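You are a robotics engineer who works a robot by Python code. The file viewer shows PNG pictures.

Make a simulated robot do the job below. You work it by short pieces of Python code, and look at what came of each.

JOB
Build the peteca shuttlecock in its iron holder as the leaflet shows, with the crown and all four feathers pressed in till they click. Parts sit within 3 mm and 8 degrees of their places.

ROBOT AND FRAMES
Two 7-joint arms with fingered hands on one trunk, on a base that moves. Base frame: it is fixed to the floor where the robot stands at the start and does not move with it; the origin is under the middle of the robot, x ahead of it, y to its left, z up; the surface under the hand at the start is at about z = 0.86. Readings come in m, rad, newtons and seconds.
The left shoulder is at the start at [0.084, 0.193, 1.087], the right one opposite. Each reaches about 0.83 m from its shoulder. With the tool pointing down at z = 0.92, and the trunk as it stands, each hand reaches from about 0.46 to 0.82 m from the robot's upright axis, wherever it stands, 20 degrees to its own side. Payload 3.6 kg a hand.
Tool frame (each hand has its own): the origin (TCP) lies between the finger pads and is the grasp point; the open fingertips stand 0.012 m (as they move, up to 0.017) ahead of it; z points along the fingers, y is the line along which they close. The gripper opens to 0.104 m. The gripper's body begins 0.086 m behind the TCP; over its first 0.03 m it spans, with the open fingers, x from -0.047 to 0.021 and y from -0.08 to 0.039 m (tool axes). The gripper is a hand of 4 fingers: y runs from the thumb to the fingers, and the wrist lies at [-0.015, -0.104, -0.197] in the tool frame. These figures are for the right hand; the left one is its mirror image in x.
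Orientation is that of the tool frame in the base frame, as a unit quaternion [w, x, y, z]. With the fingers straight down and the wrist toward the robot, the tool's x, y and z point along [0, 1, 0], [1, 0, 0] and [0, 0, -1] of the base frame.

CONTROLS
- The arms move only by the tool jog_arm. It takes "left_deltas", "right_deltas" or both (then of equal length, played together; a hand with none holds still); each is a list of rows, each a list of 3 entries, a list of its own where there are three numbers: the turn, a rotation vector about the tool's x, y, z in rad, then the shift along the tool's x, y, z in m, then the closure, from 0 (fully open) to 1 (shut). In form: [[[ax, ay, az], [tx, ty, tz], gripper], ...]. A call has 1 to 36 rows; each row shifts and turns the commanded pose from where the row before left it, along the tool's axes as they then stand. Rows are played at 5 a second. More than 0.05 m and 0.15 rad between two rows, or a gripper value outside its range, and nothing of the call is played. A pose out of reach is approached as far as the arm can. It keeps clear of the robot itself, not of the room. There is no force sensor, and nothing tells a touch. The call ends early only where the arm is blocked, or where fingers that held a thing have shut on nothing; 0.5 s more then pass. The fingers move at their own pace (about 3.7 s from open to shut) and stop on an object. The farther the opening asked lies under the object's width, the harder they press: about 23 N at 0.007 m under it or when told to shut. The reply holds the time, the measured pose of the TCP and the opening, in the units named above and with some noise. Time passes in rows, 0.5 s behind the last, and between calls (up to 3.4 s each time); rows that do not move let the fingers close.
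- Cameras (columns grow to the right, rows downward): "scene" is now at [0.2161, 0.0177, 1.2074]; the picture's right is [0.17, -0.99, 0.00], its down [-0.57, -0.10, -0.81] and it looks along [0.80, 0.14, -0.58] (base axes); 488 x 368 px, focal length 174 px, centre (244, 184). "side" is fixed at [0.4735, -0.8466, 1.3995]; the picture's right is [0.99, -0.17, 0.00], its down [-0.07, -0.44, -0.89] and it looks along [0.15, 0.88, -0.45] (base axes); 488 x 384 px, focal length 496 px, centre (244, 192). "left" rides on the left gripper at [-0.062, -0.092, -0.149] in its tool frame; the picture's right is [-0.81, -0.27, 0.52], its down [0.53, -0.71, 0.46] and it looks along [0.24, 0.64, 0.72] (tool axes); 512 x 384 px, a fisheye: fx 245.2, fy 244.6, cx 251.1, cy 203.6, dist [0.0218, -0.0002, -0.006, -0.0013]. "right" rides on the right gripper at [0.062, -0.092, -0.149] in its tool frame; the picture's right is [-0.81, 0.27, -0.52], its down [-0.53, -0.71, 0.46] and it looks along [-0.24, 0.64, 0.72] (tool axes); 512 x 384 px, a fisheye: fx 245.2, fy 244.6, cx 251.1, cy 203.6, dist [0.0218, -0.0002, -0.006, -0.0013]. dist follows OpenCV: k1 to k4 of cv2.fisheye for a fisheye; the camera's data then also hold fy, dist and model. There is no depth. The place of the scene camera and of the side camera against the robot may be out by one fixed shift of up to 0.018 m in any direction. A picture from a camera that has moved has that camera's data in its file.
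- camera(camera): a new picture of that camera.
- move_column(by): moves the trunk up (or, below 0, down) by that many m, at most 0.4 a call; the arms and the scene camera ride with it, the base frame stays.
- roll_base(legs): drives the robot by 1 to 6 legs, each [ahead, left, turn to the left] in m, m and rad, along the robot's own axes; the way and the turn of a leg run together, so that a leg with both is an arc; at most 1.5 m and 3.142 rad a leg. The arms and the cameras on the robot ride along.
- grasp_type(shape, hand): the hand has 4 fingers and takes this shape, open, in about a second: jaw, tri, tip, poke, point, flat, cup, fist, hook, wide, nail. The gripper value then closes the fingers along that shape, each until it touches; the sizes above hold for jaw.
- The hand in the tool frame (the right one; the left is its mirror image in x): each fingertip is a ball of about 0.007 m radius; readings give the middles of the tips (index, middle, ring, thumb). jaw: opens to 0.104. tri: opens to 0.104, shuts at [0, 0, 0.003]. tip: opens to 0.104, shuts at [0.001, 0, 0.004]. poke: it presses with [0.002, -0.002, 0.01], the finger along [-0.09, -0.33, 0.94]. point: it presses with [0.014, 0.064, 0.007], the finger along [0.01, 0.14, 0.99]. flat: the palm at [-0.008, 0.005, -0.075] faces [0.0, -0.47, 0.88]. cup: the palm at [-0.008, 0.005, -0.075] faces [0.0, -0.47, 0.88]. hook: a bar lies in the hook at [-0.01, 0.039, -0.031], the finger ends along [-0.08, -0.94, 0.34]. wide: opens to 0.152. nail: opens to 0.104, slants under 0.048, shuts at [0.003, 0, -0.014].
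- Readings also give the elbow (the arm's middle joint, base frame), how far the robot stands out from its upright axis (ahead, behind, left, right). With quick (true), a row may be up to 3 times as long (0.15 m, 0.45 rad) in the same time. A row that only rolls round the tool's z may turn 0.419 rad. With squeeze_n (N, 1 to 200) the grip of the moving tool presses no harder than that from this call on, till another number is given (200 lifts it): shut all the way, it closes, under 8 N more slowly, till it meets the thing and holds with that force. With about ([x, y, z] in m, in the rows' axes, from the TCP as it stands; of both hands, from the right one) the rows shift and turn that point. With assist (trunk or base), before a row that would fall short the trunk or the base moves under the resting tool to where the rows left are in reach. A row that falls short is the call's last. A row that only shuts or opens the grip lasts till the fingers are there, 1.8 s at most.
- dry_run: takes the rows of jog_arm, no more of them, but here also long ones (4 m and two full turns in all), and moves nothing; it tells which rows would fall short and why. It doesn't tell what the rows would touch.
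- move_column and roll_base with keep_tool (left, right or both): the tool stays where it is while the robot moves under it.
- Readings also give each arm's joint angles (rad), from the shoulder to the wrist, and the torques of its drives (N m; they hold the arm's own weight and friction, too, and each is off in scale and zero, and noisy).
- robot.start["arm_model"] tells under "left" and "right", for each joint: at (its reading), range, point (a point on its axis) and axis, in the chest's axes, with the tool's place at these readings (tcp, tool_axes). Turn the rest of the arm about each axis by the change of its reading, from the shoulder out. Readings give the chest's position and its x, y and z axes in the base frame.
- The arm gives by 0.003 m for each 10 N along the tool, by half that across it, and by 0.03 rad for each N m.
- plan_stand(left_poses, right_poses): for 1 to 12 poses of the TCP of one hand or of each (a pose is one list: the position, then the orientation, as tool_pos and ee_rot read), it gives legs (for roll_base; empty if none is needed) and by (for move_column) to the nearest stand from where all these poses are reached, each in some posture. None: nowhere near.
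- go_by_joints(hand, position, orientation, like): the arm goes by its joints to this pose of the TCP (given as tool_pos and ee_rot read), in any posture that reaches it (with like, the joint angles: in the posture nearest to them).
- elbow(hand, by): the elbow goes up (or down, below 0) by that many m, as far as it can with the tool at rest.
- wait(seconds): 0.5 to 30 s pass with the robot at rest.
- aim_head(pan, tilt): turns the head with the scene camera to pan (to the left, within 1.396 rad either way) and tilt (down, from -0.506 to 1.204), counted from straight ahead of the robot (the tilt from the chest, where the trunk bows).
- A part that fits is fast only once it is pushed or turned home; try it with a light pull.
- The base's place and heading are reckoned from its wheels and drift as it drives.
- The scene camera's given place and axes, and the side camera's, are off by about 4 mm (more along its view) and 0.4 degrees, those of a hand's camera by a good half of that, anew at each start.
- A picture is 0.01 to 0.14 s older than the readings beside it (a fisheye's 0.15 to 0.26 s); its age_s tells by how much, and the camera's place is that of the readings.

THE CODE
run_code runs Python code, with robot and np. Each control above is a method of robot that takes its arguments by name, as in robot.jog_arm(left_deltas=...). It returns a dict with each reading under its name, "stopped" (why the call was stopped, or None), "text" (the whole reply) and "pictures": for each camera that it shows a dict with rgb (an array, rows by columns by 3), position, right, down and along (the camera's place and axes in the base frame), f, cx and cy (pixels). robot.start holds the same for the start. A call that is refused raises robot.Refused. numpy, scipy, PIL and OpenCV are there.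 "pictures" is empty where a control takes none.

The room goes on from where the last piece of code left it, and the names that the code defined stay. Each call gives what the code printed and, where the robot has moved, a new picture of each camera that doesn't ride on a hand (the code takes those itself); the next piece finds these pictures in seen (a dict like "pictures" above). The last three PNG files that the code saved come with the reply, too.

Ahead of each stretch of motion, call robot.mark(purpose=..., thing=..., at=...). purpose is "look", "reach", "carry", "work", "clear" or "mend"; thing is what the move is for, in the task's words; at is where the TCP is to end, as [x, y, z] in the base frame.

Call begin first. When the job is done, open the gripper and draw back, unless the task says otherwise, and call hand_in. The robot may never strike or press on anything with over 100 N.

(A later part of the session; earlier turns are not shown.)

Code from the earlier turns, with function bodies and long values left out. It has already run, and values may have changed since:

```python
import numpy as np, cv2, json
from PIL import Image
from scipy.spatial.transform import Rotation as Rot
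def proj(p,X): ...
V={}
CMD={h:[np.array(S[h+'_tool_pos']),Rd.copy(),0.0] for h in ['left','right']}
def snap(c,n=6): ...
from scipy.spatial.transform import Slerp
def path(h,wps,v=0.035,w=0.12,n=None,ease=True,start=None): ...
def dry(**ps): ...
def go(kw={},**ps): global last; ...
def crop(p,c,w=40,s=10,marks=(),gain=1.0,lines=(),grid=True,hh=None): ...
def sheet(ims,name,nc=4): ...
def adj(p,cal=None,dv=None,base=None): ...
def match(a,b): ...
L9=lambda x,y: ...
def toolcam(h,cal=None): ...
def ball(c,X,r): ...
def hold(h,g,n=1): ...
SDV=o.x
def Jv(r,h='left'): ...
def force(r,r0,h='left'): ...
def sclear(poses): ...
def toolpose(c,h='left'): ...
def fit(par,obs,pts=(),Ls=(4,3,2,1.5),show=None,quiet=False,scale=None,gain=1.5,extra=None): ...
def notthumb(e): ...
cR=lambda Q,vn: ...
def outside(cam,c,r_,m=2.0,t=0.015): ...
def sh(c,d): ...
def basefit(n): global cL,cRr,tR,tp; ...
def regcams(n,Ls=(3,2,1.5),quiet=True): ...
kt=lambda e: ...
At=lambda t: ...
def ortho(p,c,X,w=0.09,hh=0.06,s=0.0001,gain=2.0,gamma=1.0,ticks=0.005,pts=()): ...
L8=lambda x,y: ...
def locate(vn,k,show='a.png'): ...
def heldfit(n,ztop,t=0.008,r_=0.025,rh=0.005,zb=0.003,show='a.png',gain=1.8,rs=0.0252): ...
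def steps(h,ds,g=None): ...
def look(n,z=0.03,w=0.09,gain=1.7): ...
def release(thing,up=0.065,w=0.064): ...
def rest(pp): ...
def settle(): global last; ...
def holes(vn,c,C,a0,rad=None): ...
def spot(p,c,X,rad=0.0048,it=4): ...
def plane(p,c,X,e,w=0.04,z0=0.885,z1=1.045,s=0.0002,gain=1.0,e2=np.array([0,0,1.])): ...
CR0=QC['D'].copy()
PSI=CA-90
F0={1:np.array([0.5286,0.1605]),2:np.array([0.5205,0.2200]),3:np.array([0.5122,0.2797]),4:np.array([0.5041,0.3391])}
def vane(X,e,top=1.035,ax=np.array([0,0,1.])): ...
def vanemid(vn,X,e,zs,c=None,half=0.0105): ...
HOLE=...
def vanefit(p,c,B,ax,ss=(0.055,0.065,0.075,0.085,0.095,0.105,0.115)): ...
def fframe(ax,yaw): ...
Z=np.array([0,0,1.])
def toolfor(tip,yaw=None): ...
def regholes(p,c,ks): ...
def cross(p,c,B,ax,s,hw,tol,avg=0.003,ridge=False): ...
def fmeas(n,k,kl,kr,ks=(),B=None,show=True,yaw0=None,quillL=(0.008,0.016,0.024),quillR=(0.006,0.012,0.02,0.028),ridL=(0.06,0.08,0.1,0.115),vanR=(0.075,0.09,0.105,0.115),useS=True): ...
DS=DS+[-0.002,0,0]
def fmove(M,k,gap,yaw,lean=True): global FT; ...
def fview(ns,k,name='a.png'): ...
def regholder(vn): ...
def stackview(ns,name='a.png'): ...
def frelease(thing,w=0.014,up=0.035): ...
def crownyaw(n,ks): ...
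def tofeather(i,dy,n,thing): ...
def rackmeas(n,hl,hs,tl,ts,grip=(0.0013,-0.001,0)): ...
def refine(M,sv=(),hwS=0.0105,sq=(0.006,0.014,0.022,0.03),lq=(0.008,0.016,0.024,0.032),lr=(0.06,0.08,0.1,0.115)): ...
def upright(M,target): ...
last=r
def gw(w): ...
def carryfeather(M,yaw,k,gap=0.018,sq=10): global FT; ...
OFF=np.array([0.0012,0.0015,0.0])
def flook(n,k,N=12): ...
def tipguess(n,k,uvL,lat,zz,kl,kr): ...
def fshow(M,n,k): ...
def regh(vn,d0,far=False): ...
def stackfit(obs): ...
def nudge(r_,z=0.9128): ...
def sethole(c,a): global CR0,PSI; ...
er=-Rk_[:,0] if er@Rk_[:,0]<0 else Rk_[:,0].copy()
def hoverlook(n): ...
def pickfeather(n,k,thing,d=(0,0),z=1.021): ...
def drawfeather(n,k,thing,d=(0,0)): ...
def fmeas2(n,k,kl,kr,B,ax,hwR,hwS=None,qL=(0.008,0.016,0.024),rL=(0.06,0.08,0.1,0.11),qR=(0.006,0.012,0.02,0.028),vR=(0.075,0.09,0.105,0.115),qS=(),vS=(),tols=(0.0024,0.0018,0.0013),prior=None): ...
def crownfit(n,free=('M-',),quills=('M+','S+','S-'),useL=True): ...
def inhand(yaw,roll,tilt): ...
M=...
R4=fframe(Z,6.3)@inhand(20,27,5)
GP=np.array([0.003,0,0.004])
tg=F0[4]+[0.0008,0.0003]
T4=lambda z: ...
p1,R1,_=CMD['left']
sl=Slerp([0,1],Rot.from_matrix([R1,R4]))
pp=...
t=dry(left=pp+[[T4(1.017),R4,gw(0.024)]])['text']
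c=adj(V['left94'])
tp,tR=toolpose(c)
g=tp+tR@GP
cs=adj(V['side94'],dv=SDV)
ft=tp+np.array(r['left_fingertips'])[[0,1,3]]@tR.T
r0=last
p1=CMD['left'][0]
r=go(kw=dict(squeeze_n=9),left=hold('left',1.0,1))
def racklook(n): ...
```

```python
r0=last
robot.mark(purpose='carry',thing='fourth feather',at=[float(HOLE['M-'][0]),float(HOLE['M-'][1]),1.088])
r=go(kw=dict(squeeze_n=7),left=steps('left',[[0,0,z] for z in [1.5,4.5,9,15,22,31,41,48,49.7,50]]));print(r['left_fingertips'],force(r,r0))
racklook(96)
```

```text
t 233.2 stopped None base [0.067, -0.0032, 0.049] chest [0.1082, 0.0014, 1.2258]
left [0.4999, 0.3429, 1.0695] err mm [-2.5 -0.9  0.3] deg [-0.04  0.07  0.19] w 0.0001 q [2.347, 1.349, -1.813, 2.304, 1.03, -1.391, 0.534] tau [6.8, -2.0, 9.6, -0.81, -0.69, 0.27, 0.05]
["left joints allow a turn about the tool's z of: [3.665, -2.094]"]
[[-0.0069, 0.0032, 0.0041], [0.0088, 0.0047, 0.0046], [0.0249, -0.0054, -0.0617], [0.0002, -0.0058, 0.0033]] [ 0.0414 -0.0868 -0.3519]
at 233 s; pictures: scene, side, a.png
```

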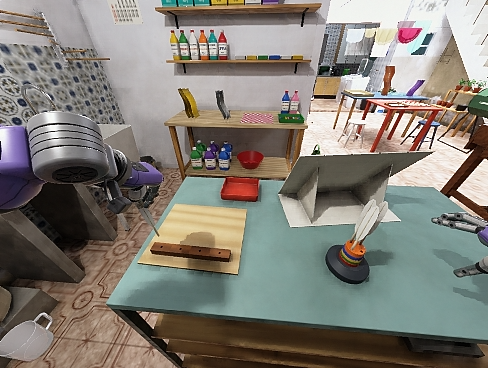

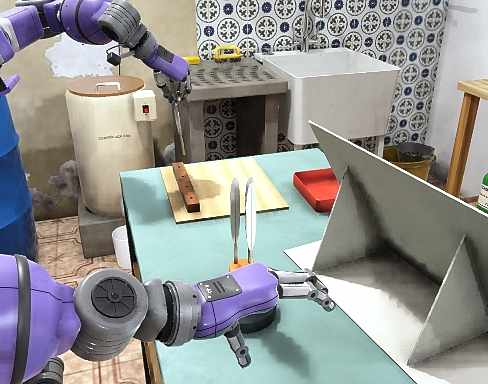

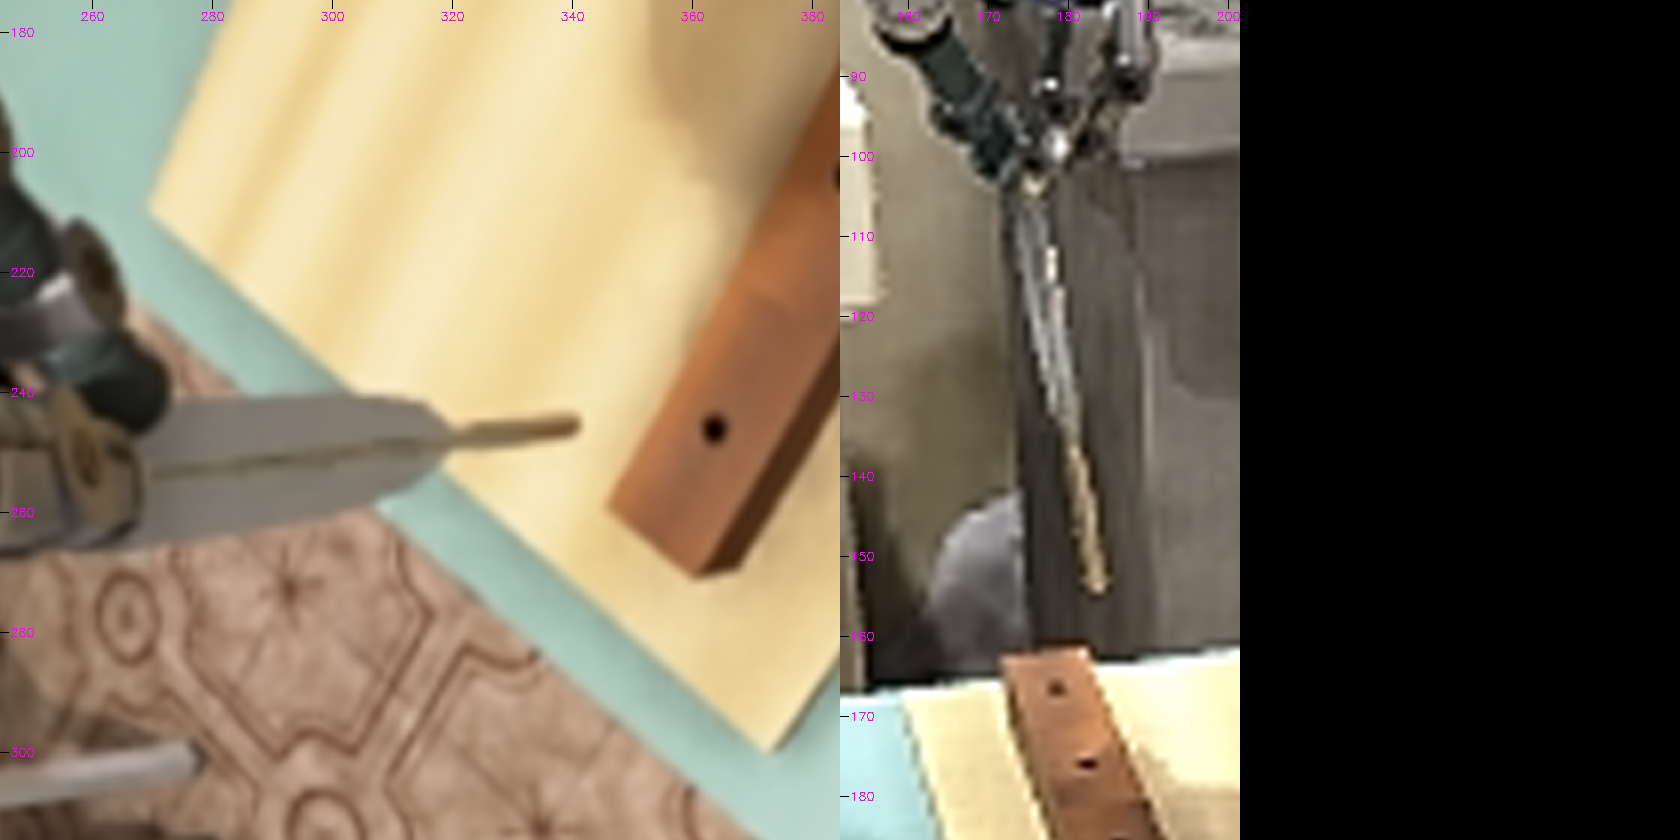

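```python
M=rackmeas(96,(363.7,246),(178.6,166.4),(341,245.3),(183.7,154.5),grip=(0.003,0,0.004))
M=refine(M,sv=(0.085,0.1,0.115),hwS=0.006,lr=(0.06,0.08,0.1,0.11));M96=M
print(vanefit(M['pl'],M['cL'],M['B'],M['ax'],ss=(0.08,0.09,0.1,0.11)));print(M['tR'].T@M['ax'])
def vaneyaw(M,views,ss=(0.085,0.092,0.1,0.108,0.115)):
    """measured widths against the widths each yaw would give"""
    B,ax=M['B'],M['ax'];ys=np.arange(-90,90,0.5);cost=0
    for p,c,hw,sd in views:
        o=[cross(p,c,B,ax,s,hw,0.003) for s in ss];w=np.median([x[2] for x in o]);e=o[2][1]
        mod=np.array([0.0211*abs(fframe(ax,y)[:,1]@e) for y in ys]);cost=cost+((mod-w)/sd)**2
        print('widths',np.round([x[2]*1000 for x in o],1))
    y=ys[np.argmin(cost)];print('yaw',y,'range',ys[cost<cost.min()+1][[0,-1]]);return y
y4=vaneyaw(M,[(M['pl'],M['cL'],0.0105,0.0003),(M['ps'],M['cs'],0.006,0.001)])
Fh=M['tR'].T@fframe(M['ax'],y4);print('n,t,up in tool\n',Fh.T,'\ntool axes in n,t,up\n',Fh)
```

```text
hole [0.5017 0.3463 0.896 ] [ 0.4036 -0.2999] tip [0.516  0.3556 0.9248] [0.0005, 0.0005] in tool [-0.0506  0.0244  0.1348]
Lq:-0.1 Lq:-0.1 Lq:-0.1 Lq:0.1 Lr:0.3 Lr:0.0 Lr:0.1 Lr:-0.1 Sq:0.1 Sq:-0.2 Sq:1.0 Sq:0.2 Sv:-0.5 Sv:0.1 Sv:-0.1
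tip-hole [15.4303 10.8359 28.8132] lean [-7.155  -3.2162] in tool [-49.049   25.0715 135.5569]
(array([[ 80.  ,  -9.  ,   9.6 ,   0.3 ,  18.6 ,  -0.  ],
       [ 90.  ,  -9.6 ,   9.6 ,  -0.  ,  19.2 ,  -0.3 ],
       [100.  ,  -9.9 ,   9.8 ,  -0.05,  19.7 ,   0.1 ],
       [110.  ,  -9.9 ,   9.9 ,  -0.  ,  19.8 ,  -0.1 ]]), np.float64(46.16757299536885))
[ 0.367  -0.1912 -0.9103]
widths [22.7 19.3 19.7 19.7 19.9]
widths [ 9.3 10.1 11.3 10.2 11.5]
yaw 27.0 range [25.5 28.5]
n,t,up in tool
 [[ 0.6649  0.7383  0.113 ]
 [ 0.6505 -0.6468  0.3981]
 [ 0.367  -0.1912 -0.9103]] 
tool axes in n,t,up
 [[ 0.6649  0.6505  0.367 ]
 [ 0.7383 -0.6468 -0.1912]
 [ 0.113   0.3981 -0.9103]]
at 233 s; pictures: none, as the robot has not moved
```

```python
FT=[M['tR'].T@(M['B']-M['tp']),M['tR'].T@fframe(M['ax'],y4+5)]
out=(HOLE['M-']-CR0)/0.016
pT,RT=toolfor(HOLE['M-']+out*0.02+[0,0,0.018]+OFF);print(pT)
p1=CMD['left'][0];sl=Slerp([0,1],Rot.from_matrix([CMD['left'][1],RT]))
pp=rest(path('left',[([p1[0]+0.005,p1[1]-0.07,1.108],sl(0.17).as_matrix()),([0.52,-0.03,1.13],sl(0.75).as_matrix()),(pT+[-0.022,0.03,0.008],RT),(pT,RT)],v=0.034))
def fclear(pp):
    F=fframe(Z,PSI);oth=np.array([HOLE[k]+F[:,1]*t+Z*z for k in ('M+','S+','S-') for t in np.linspace(-0.0105,0.0105,7) for z in np.arange(0,0.15,0.005)])
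    o=[]
    for p,R,_ in pp:
        Fw=R@FT[1];me=np.array([p+R@FT[0]+Fw[:,1]*t+Fw[:,2]*z for t in np.linspace(-0.0105,0.0105,7) for z in np.arange(0,0.16,0.005)])
        o.append(int(np.linalg.norm(me[:,None]-oth[None],axis=2).min()*1000))
    print('vane clearance',o);return min(o)
sclear(pp);assert fclear(pp)>15;t=dry(left=pp)['text'];assert 'every row' in t
r=go(kw=dict(squeeze_n=15),left=pp);print(r['left_fingertips'],r['left_elbow'])
def flook4(n,k='M-',N=12):
    for c in ['left','right','side']: V[c+str(n)]=snap(c,N)
    cr=adj(V['right%d'%n])
    ims=[crop(V['left%d'%n],(315,255),120,6,gain=1.2,hh=130),ortho(V['right%d'%n],cr,HOLE[k]+[0,0,0.075],0.08,0.195,0.00025,gain=1.5,gamma=0.8)[:780],crop(V['side%d'%n],(233,220),64,6,hh=130)]
    Image.fromarray(np.hstack(ims)).save('a.png')
flook4(97)
```

```text
[ 0.5486 -0.2167  1.1186]
stand clearance [356, 337, 311, 287, 265, 246, 230, 205, 183, 168, 160, 162, 172, 184, 197, 209, 213, 215, 207, 202, 201, 201]
vane clearance [509, 490, 462, 432, 402, 371, 339, 306, 273, 240, 208, 177, 147, 117, 89, 64, 41, 21, 14, 19, 20, 20]
Traceback (most recent call last):
  File "code145", line 13, in <module>
    sclear(pp);assert fclear(pp)>15;t=dry(left=pp)['text'];assert 'every row' in t
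                      ^^^^^^^^^^^^^
AssertionError
at 233 s; pictures: none, as the robot has not moved
```

```python
pp=rest(path('left',[([p1[0]+0.005,p1[1]-0.07,1.108],sl(0.17).as_matrix()),([0.512,-0.03,1.13],sl(0.75).as_matrix()),(pT+[-0.028,0.008,0.006],RT),(pT,RT)],v=0.034))
sclear(pp);assert fclear(pp)>15;t=dry(left=pp)['text'];assert 'every row' in t
r=go(kw=dict(squeeze_n=15),left=pp);print(r['left_fingertips'],r['left_elbow'])
def flook4(n,k='M-',N=12):
    for c in ['left','right','side']: V[c+str(n)]=snap(c,N)
    cr=adj(V['right%d'%n])
    ims=[crop(V['left%d'%n],(315,255),120,6,gain=1.2,hh=130),ortho(V['right%d'%n],cr,HOLE[k]+[0,0,0.075],0.08,0.195,0.00025,gain=1.5,gamma=0.8)[:780],crop(V['side%d'%n],(233,220),64,6,hh=130)]
    Image.fromarray(np.hstack(ims)).save('a.png')
flook4(97)
```

```text
stand clearance [356, 336, 310, 286, 264, 245, 229, 204, 184, 171, 167, 172, 183, 196, 210, 223, 227, 227, 213, 203, 202, 201]
vane clearance [509, 489, 461, 430, 399, 367, 334, 301, 268, 235, 203, 171, 141, 109, 79, 52, 32, 30, 22, 20, 20, 20]
every row is in reach
left fingertips at the last pose, as now bent (base frame): [[0.543, -0.219, 1.111], [0.559, -0.224, 1.117], [0.548, -0.225, 1.185], [0.551, -0.212, 1.117]]
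t 238.1 stopped None base [0.067, -0.0032, 0.049] chest [0.1082, 0.0014, 1.2258]
left [0.5486, -0.2178, 1.1177] err mm [ 0.  -1.1 -0.9] deg [-0.12 -0.3   0.13] w 0.0001 q [2.236, -0.157, -1.539, 1.262, 1.637, -1.093, -0.424] tau [10.91, 2.27, 9.78, -1.64, -0.21, 0.78, 0.16]
["left joints allow a turn about the tool's z of: [0.524, -1.396]"]
[[-0.0078, -0.0006, 0.0032], [0.0098, 0.0036, 0.0037], [0.0253, -0.0038, -0.0663], [0.0013, -0.006, 0.0031]] [0.4161, 0.1316, 1.2982]
at 238 s; pictures: scene, side, a.png
```

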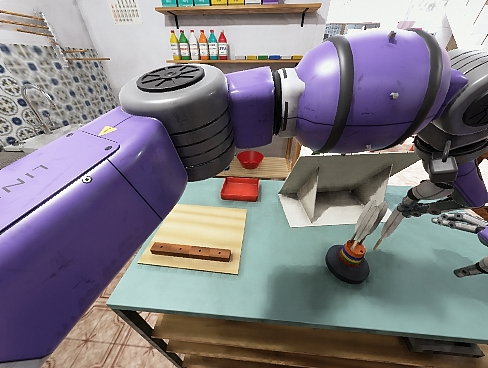

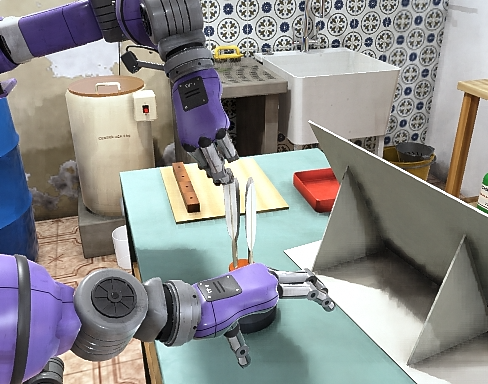

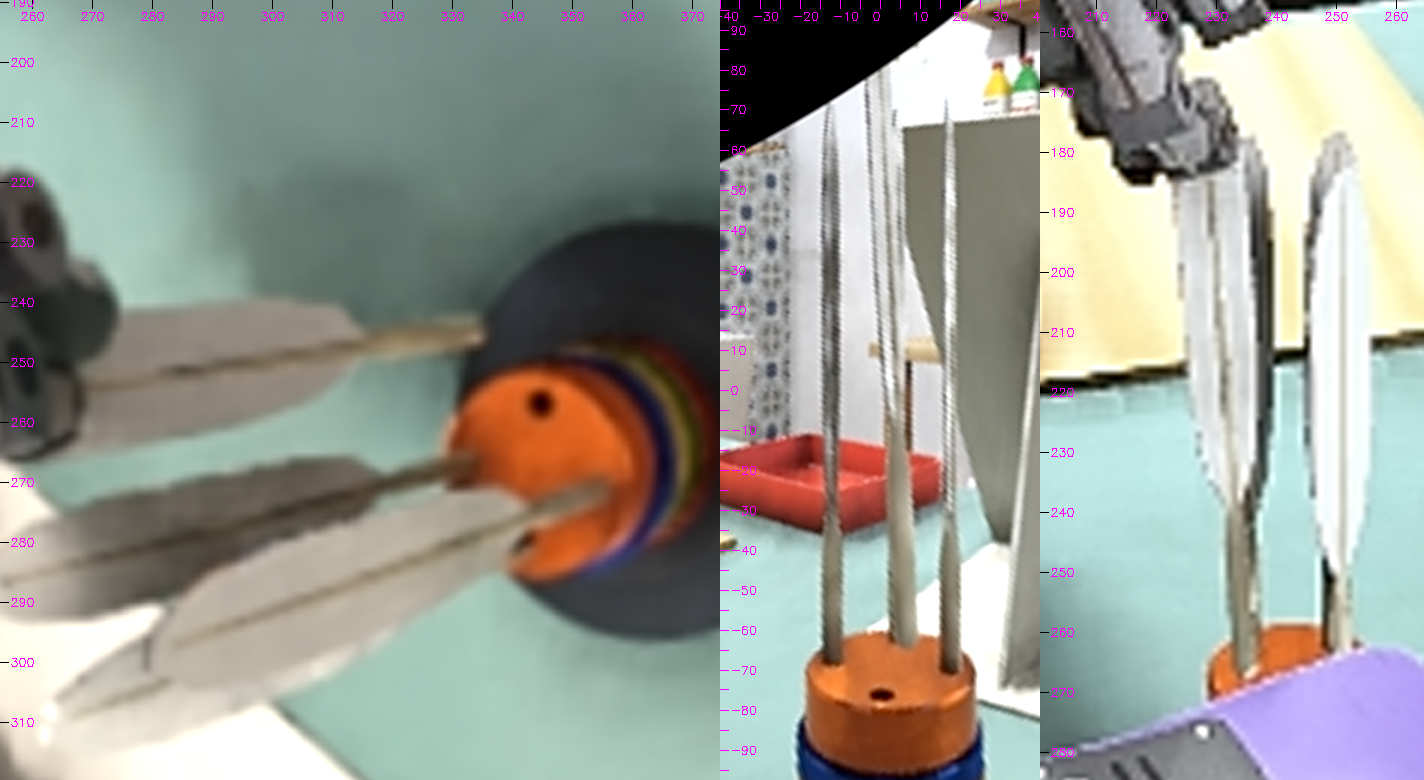

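```python
k1=['M-']
B=tipguess(97,'M-',(335.3,244.8),6.3,-64.5,k1,k1)
tp,tR=toolpose(adj(V['left97']));a0=tp-[0.002,0.002,0]+tR@[0.004,-0.001,0.004]-B;a0/=np.linalg.norm(a0)
M=fmeas2(97,'M-',k1,k1,B,a0,0.0025,0.008,qS=(0.01,0.02,0.03),vS=(0.085,0.1,0.115),qR=(0.004,0.01,0.018,0.026));M97=M
M.update(pl=V['left97'],ps=V['side97'])
y4=vaneyaw(M,[(V['left97'],M['cL'],0.0105,0.0004),(V['side97'],M['cs'],0.008,0.0007),(V['right97'],M['cr'],0.003,0.0007)])
fshow(M,97,'M-')
```

```text
[ 0.5607 -0.2187  0.9731] [0.0008, 0.0008]
Lq:0.1/7.0 Lq:0.1/7.4 Lq:-1.1/4.8 Lr:0.6/0.0 Lr:0.2/0.0 Lr:-0.1/0.0 Lr:0.0/0.0 Rq:-0.2/6.7 Rq:-0.1/6.6 Rq:0.1/6.3 Rq:0.0/5.0 Rv:-0.0/4.6 Rv:-0.2/4.7 Rv:-0.1/4.7 Rv:-0.1/4.7 Sq:-0.0/2.7 Sq:1.2/5.3 Sq:-0.0/2.7 Sv:0.5/16.1 Sv:0.4/17.2 Sv:-0.4/17.3
az L R S -36.5 46.6 81.9 tip - hole mm [ -7.6902 -16.5781  18.7273] lean deg [-2.1328  2.4061] 
in hand: tip [-44.2896  30.3574 136.2398] grip [ 2.1512 -2.1226  7.1301]
widths [19.  19.4 19.8 19.5 19.4]
widths [16.1 15.9 17.3 18.4 17.3]
widths [3.3 8.4 8.1 8.3 8.3]
yaw -62.0 range [-63. -61.]
at 238 s; pictures: b.png
```

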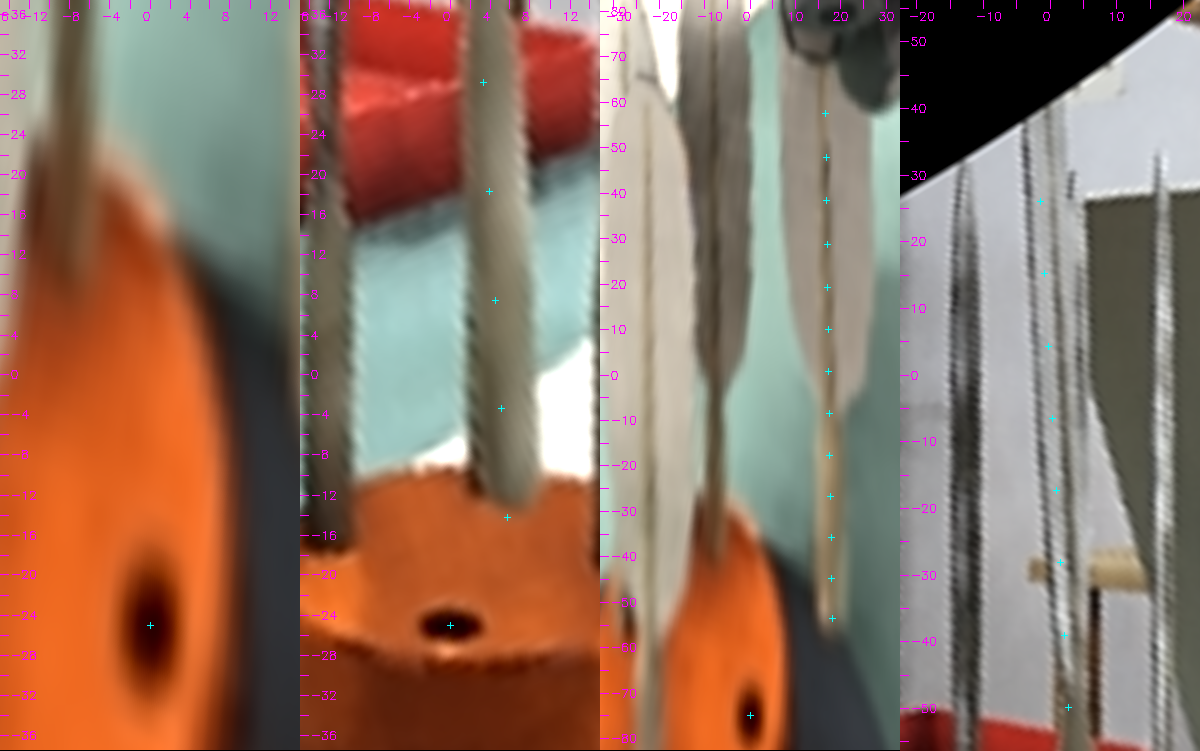

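```python
M=fmeas2(97,'M-',k1,k1,M['B']+[0,0,0.0008],M['ax']+[0.005,-0.005,0],0.0031,0.008,vS=(0.085,0.1,0.115),qR=(0.004,0.01,0.018),qL=(0.008,0.016),vR=(0.105,0.115,0.122),tols=(0.0013,0.0009));M97=M
p,R=fmove(M,'M-',0.0045,-60.5)
pp=rest(path('left',[(p,R)],v=0.007,w=0.06));sclear(pp);fclear(pp);t=dry(left=pp+[[p-[0,0,0.025],R,1.0]])['text'];assert 'every row' in t
r=go(left=pp);print(r['left_fingertips'],r['left_elbow'])
flook4(98)
```

```text
Lq:-0.0/7.0 Lq:-0.0/7.0 Lr:0.6/0.0 Lr:-0.0/0.0 Lr:-0.2/0.0 Lr:0.0/0.0 Rq:-0.1/6.7 Rq:0.0/6.5 Rq:0.1/6.3 Rv:-0.1/6.3 Rv:0.3/7.3 Rv:0.2/7.1 Sv:-0.1/16.1 Sv:-0.2/17.2 Sv:-0.4/15.7
az L R S -36.5 46.7 81.9 tip - hole mm [ -7.8876 -16.5884  19.5273] lean deg [-1.5438  2.1304] 
in hand: tip [-44.1711  30.2333 135.4338] grip [ 3.7363 -1.7515  6.737 ]
stand clearance [201, 200, 198, 197, 193, 192, 192, 191]
vane clearance [15, 13, 13, 14, 13, 12, 12, 12]
every row is in reach
left fingertips at the last pose, as now bent (base frame): [[0.555, -0.207, 1.073], [0.572, -0.211, 1.077], [0.564, -0.219, 1.149], [0.563, -0.201, 1.078]]
t 239.8 stopped None base [0.067, -0.0032, 0.049] chest [0.108, 0.0014, 1.2263]
left [0.5619, -0.2069, 1.103] err mm [ 1.  -0.3 -0.8] deg [ 0.15 -0.34  0.04] w 0.0001 q [2.255, -0.188, -1.607, 1.206, 1.621, -1.112, -0.265] tau [10.73, 2.5, 9.52, -2.25, -0.26, 0.58, 0.07]
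["left joints allow a turn about the tool's z of: [0.349, -1.222]"]
[[-0.0078, -0.0006, 0.0032], [0.0083, 0.0037, 0.004], [0.0253, -0.0038, -0.0663], [-0.0009, -0.0054, 0.0032]] [0.4124, 0.1213, 1.3005]
at 240 s; pictures: scene, side, a.png
```

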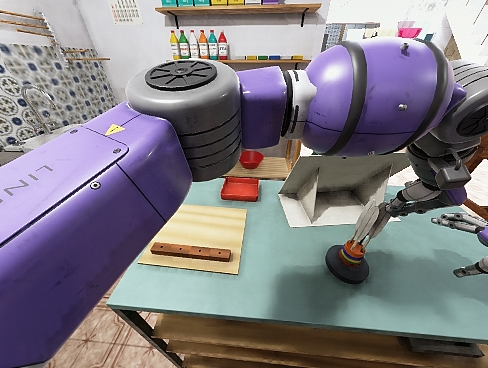

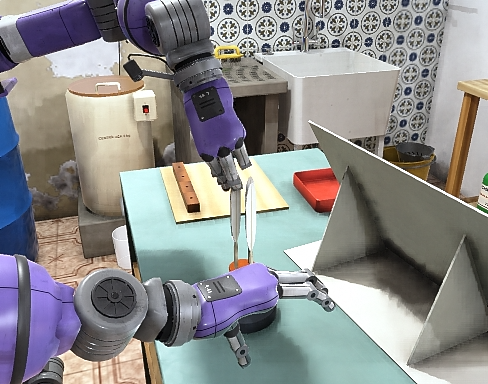

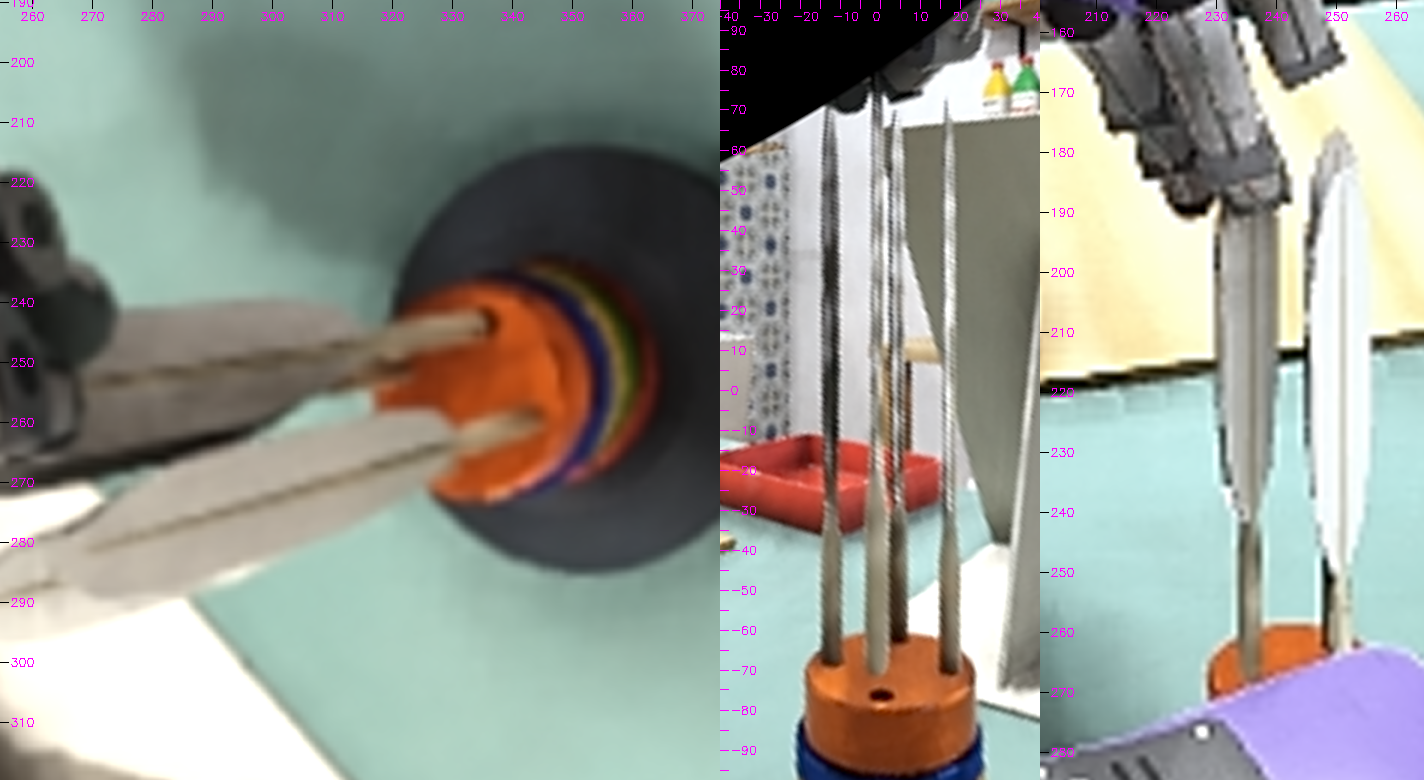

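```python
def meas4(n,zt,show=True):
    pl,pr_,ps_=V['left%d'%n],V['right%d'%n],V['side%d'%n];cL=regh('left%d'%n,-OFF);cr=regholder('right%d'%n);cs=sh(adj(ps_,dv=SDV),DS)
    f=lambda o:'%.1f/%.1f'%(o[3]*1000,o[2]*1000)
    for k in ['M-','S-']:
        print('L',k,'quill',[f(cross(pl,cL,HOLE[k],Z,s+(max(zt,0) if k=='M-' else 0),0.0028,0.0026)) for s in (0.008,0.013,0.018)],'ridge',[f(cross(pl,cL,HOLE[k],Z,s,0,0.004,ridge=True)) for s in (0.07,0.09,0.11)])
    for k in ['M-','S-','S+']:
        print('R',k,'quill',[f(cross(pr_,cr,HOLE[k],Z,s+(max(zt,0) if k=='M-' else 0),0.0027,0.0024)) for s in (0.005,0.013,0.02)],'vane',[f(cross(pr_,cr,HOLE[k],Z,s,0.0018,0.0018)) for s in (0.09,0.11,0.125)])
    if show:
        sheet([ortho(pl,cL,HOLE['M-']+[0,0,0.02],0.04,0.09,0.0001,gain=1.3,pts=[HOLE[k]+Z*s for k in ('M-','S-') for s in np.arange(0,0.1,0.01)],ticks=0.002),ortho(pr_,cr,HOLE['M-']+[0,0,0.03],0.045,0.09,0.0001,gain=1.4,pts=[HOLE[k]+Z*s for k in HOLE for s in np.arange(0,0.1,0.01)],ticks=0.002),
        ortho(pr_,cr,HOLE['M-']+[0,0,0.12],0.05,0.09,0.0001,gain=1.1,pts=[HOLE[k]+Z*s for k in HOLE for s in np.arange(0.08,0.151,0.01)],ticks=0.002)],'b.png')
    return cL,cr,cs
cL,cr,cs=meas4(98,0.004)
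```

```text
left98 [-0.1114  1.2935  0.1417]
L M- quill ['0.2/6.4', '0.0/6.4', '0.1/6.3'] ridge ['-1.2/0.0', '-0.4/0.0', '-0.4/0.0']
L S- quill ['0.2/5.9', '0.4/6.0', '0.5/6.0'] ridge ['0.4/0.0', '0.1/0.0', '-0.1/0.0']
R M- quill ['-0.6/5.7', '-0.8/6.2', '-0.8/6.0'] vane ['-0.2/4.6', '-0.3/4.5', '-0.3/4.5']
R S- quill ['0.4/5.7', '0.4/5.5', '0.4/5.6'] vane ['-0.0/4.9', '0.1/4.6', '-0.1/4.7']
R S+ quill ['0.1/5.4', '0.1/5.6', '0.2/5.7'] vane ['0.3/2.9', '0.3/2.7', '0.3/2.6']
at 240 s; pictures: b.png
```

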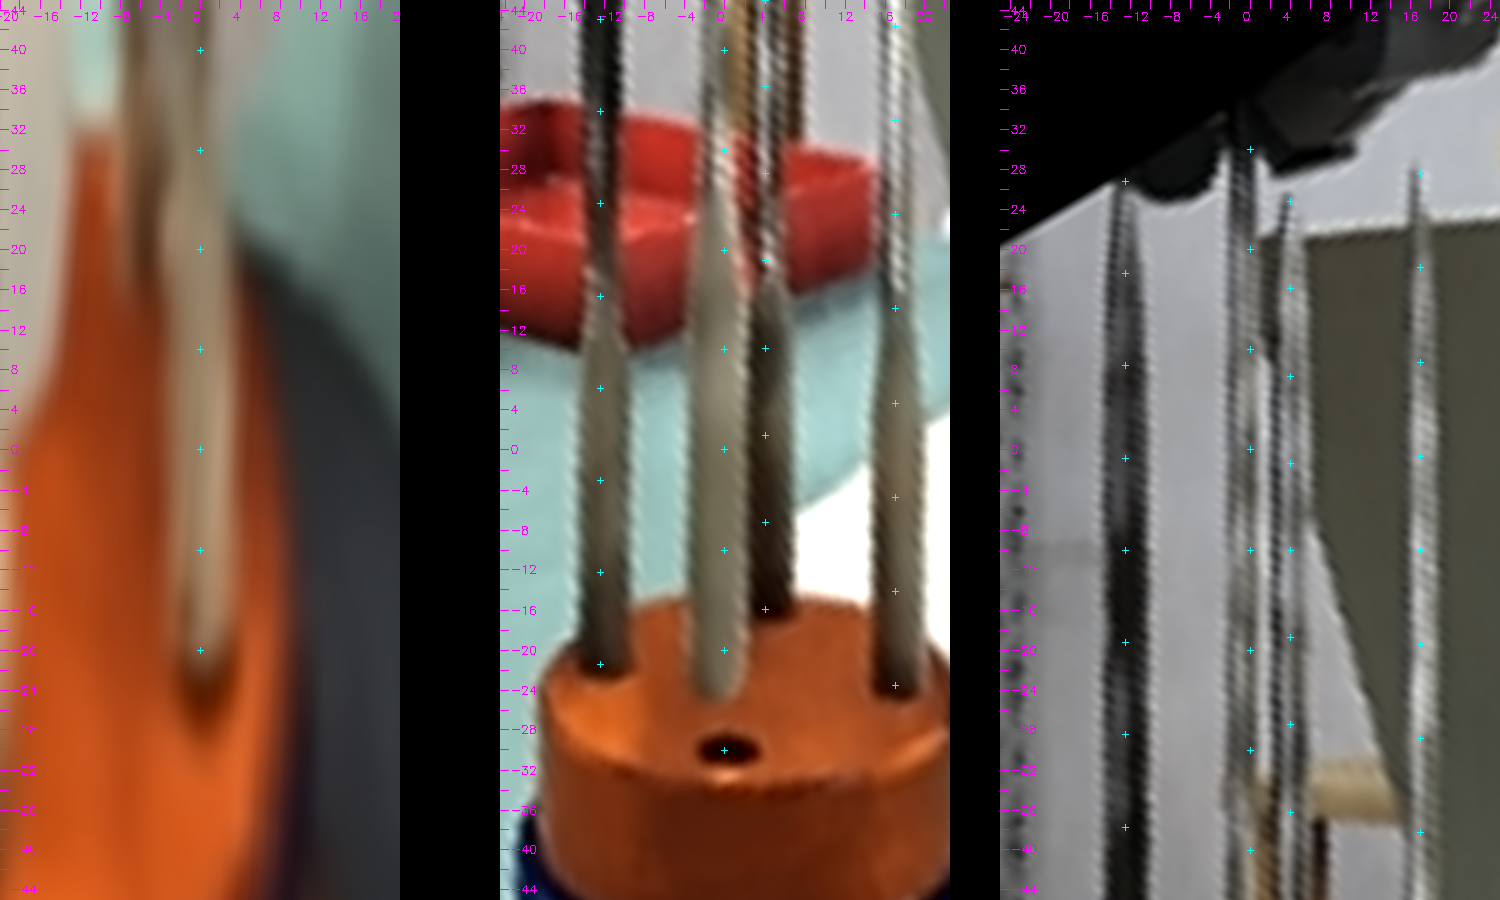

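```python
r0=last
robot.mark(purpose='work',thing='fourth feather',at=[float(x) for x in CMD['left'][0]+[0.0007,-0.0008,-0.016]])
r=go(left=steps('left',[[0.6,-0.7,-1.5]]+[[0.7,-0.8,z] for z in (-4,-7,-10,-12.7,-13)]))
print(force(r,r0),r['left_fingertips'])
flook4(99);cL,cr,cs=meas4(99,0)
```

```text
t 241.2 stopped None base [0.067, -0.0032, 0.049] chest [0.108, 0.0014, 1.2263]
left [0.5635, -0.2087, 1.0906] err mm [ 1.9 -1.3 -0.2] deg [ 0.17 -0.32 -0.07] w 0.0001 q [2.232, -0.19, -1.621, 1.213, 1.6, -1.094, -0.257] tau [10.64, 2.15, 9.27, -1.93, -0.29, 0.7, 0.11]
["left joints allow a turn about the tool's z of: [0.524, -1.222]"]
[-0.2642  0.7679  0.7809] [[-0.0078, -0.0006, 0.0032], [0.0083, 0.0037, 0.004], [0.0253, -0.0038, -0.0663], [-0.0009, -0.0054, 0.0032]]
left99 [1.5952 1.3781 0.1285]
L M- quill ['0.3/6.3', '0.2/6.6', '0.2/6.8'] ridge ['0.5/0.0', '0.4/0.0', '-0.1/0.0']
L S- quill ['0.4/5.8', '0.7/6.4', '0.9/6.8'] ridge ['0.5/0.0', '0.6/0.0', '0.4/0.0']
R M- quill ['0.2/5.1', '0.3/5.5', '0.3/6.0'] vane ['0.2/3.4', '0.2/3.1', '1.1/3.7']
R S- quill ['0.3/5.7', '0.3/5.6', '0.3/5.7'] vane ['-0.1/4.9', '-0.0/4.6', '-0.2/4.8']
R S+ quill ['0.0/5.3', '0.1/5.6', '0.2/5.6'] vane ['-0.4/1.6', '0.2/2.7', '0.2/2.6']
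at 241 s; pictures: scene, side, a.png, b.png
```

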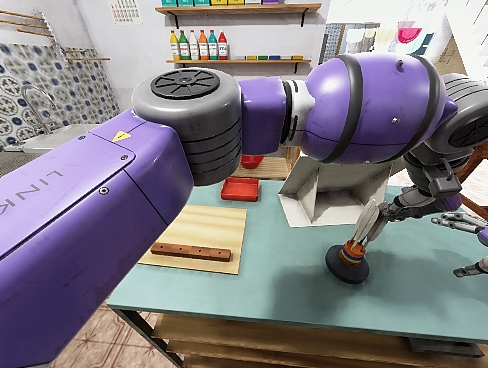

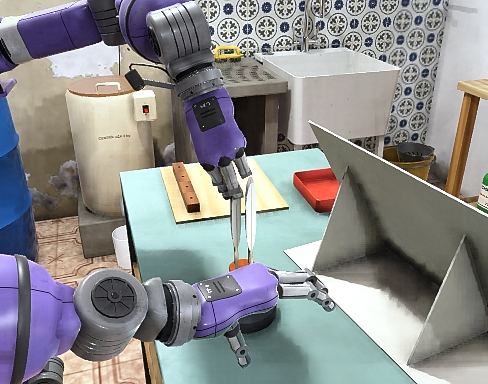

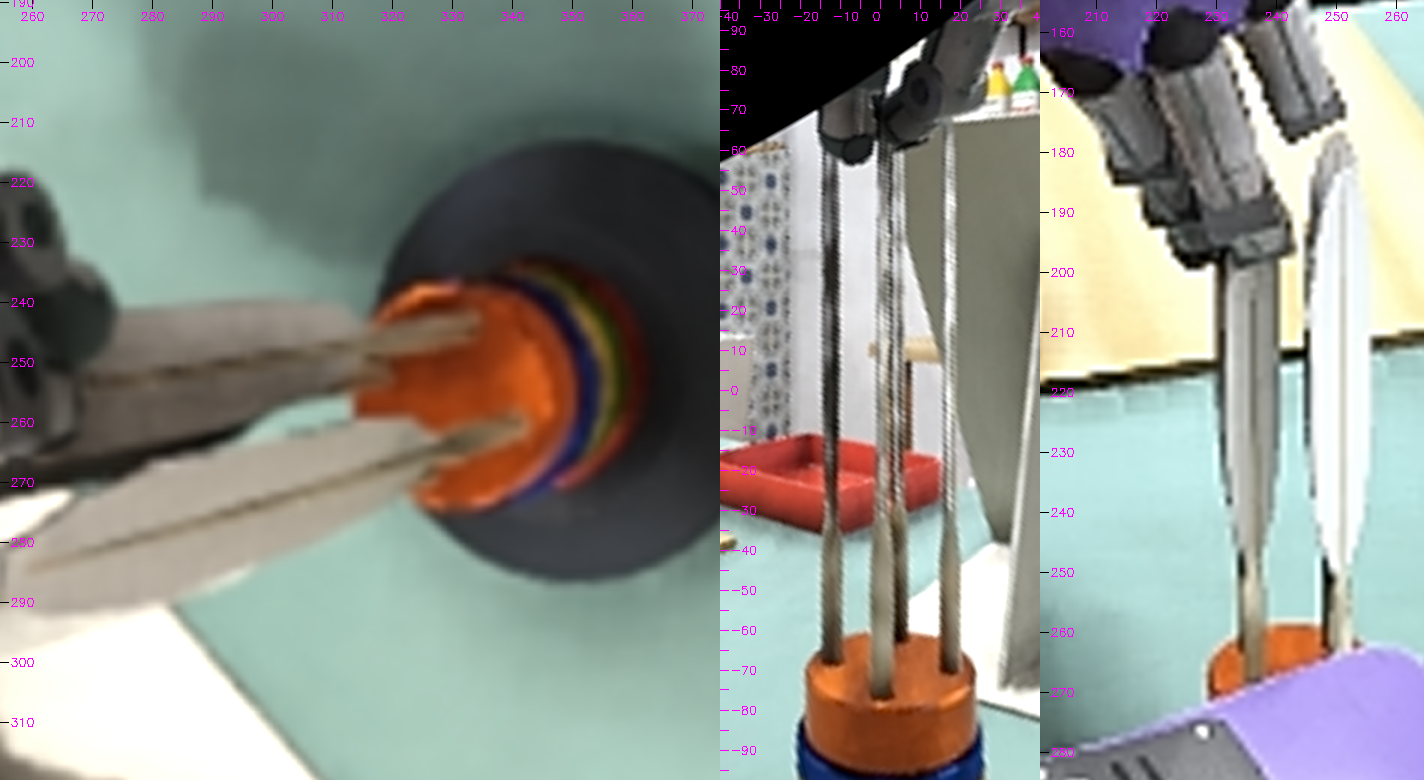

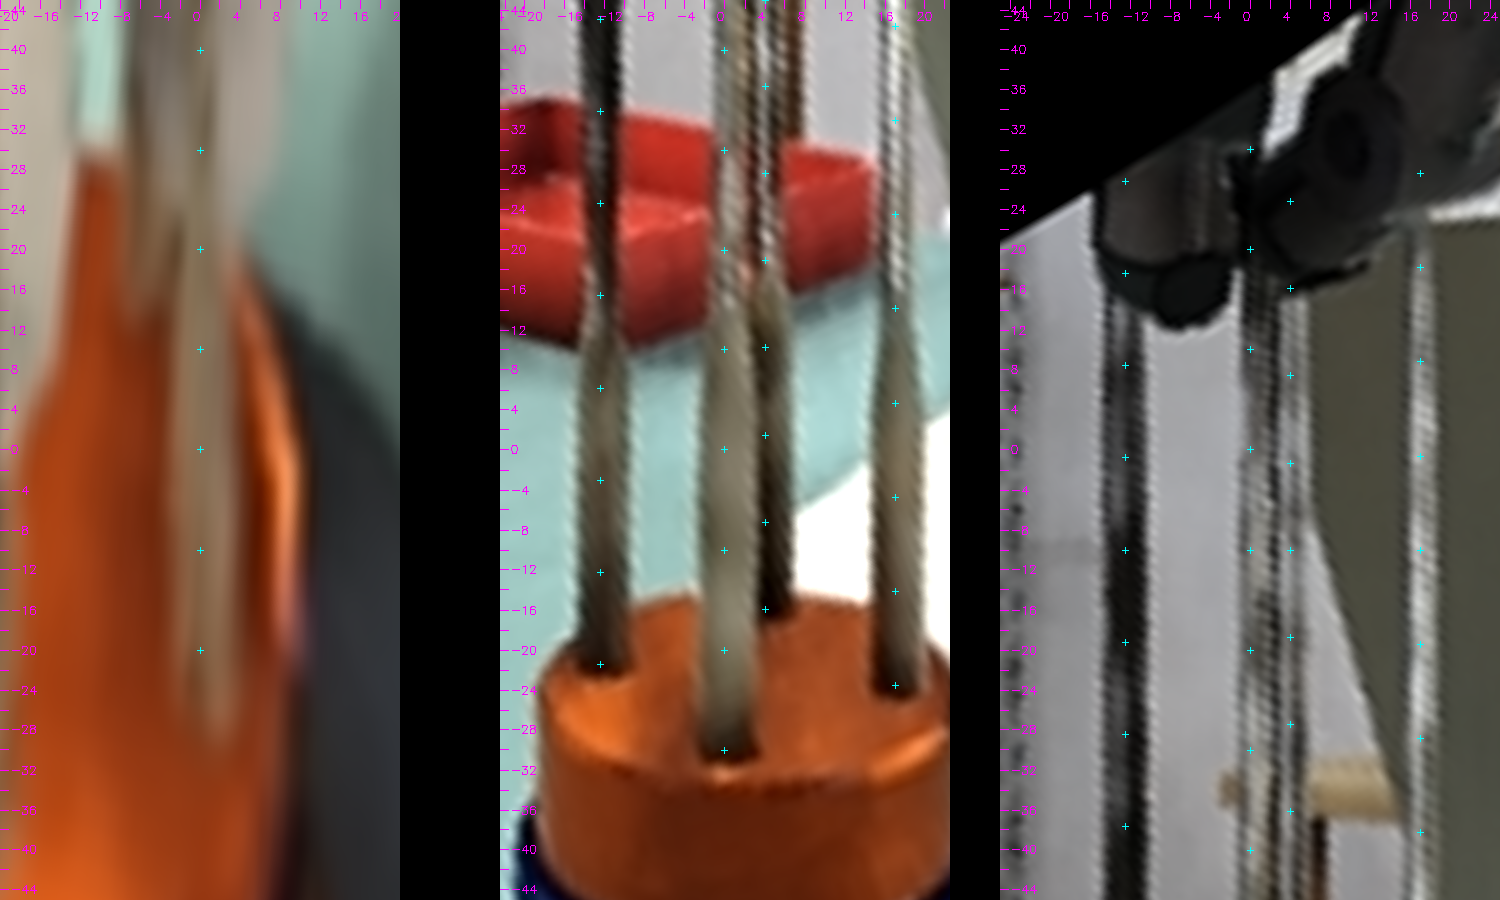

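```python
r0=last
r=go(left=steps('left',[[-0.4,0.4,z] for z in [-2,-4,-6,-8,-9.8,-10.8,-11]]))
print(force(r,r0),r['left_fingertips'])
flook4(100);cL,cr,cs=meas4(100,0)
```

```text
t 243.1 stopped None base [0.067, -0.0032, 0.049] chest [0.1059, 0.002, 1.2274]
left [0.5609, -0.2092, 1.0845] err mm [-0.3 -2.2  4.7] deg [-0.09 -0.47  0.1 ] w 0.0001 q [2.222, -0.187, -1.628, 1.225, 1.583, -1.082, -0.243] tau [7.72, 1.38, 5.04, -1.72, 0.1, -0.2, 0.08]
["left joints allow a turn about the tool's z of: [0.524, -1.222]"]
[-0.3309 -1.5172  9.2896] [[-0.0079, -0.0017, 0.0034], [0.01, 0.0028, 0.0028], [0.0253, -0.0038, -0.0663], [0.0019, -0.0044, 0.0033]]
left100 [0.2759 1.3457 0.0903]
L M- quill ['1.4/6.9', '1.3/6.3', '1.3/6.0'] ridge ['1.2/0.0', '1.3/0.0', '1.2/0.0']
L S- quill ['-0.8/2.2', '-0.7/2.6', '-0.3/2.8'] ridge ['1.7/0.0', '1.4/0.0', '1.4/0.0']
R M- quill ['0.8/5.8', '0.7/5.7', '0.6/5.9'] vane ['0.5/3.6', '0.9/4.3', '-0.0/2.4']
R S- quill ['0.5/5.7', '0.5/5.7', '0.5/5.6'] vane ['0.3/4.3', '0.1/4.5', '0.1/4.5']
R S+ quill ['0.4/5.6', '0.4/5.5', '0.3/5.6'] vane ['0.5/2.3', '-0.2/2.1', '0.5/2.4']
at 243 s; pictures: scene, side, a.png, b.png
```

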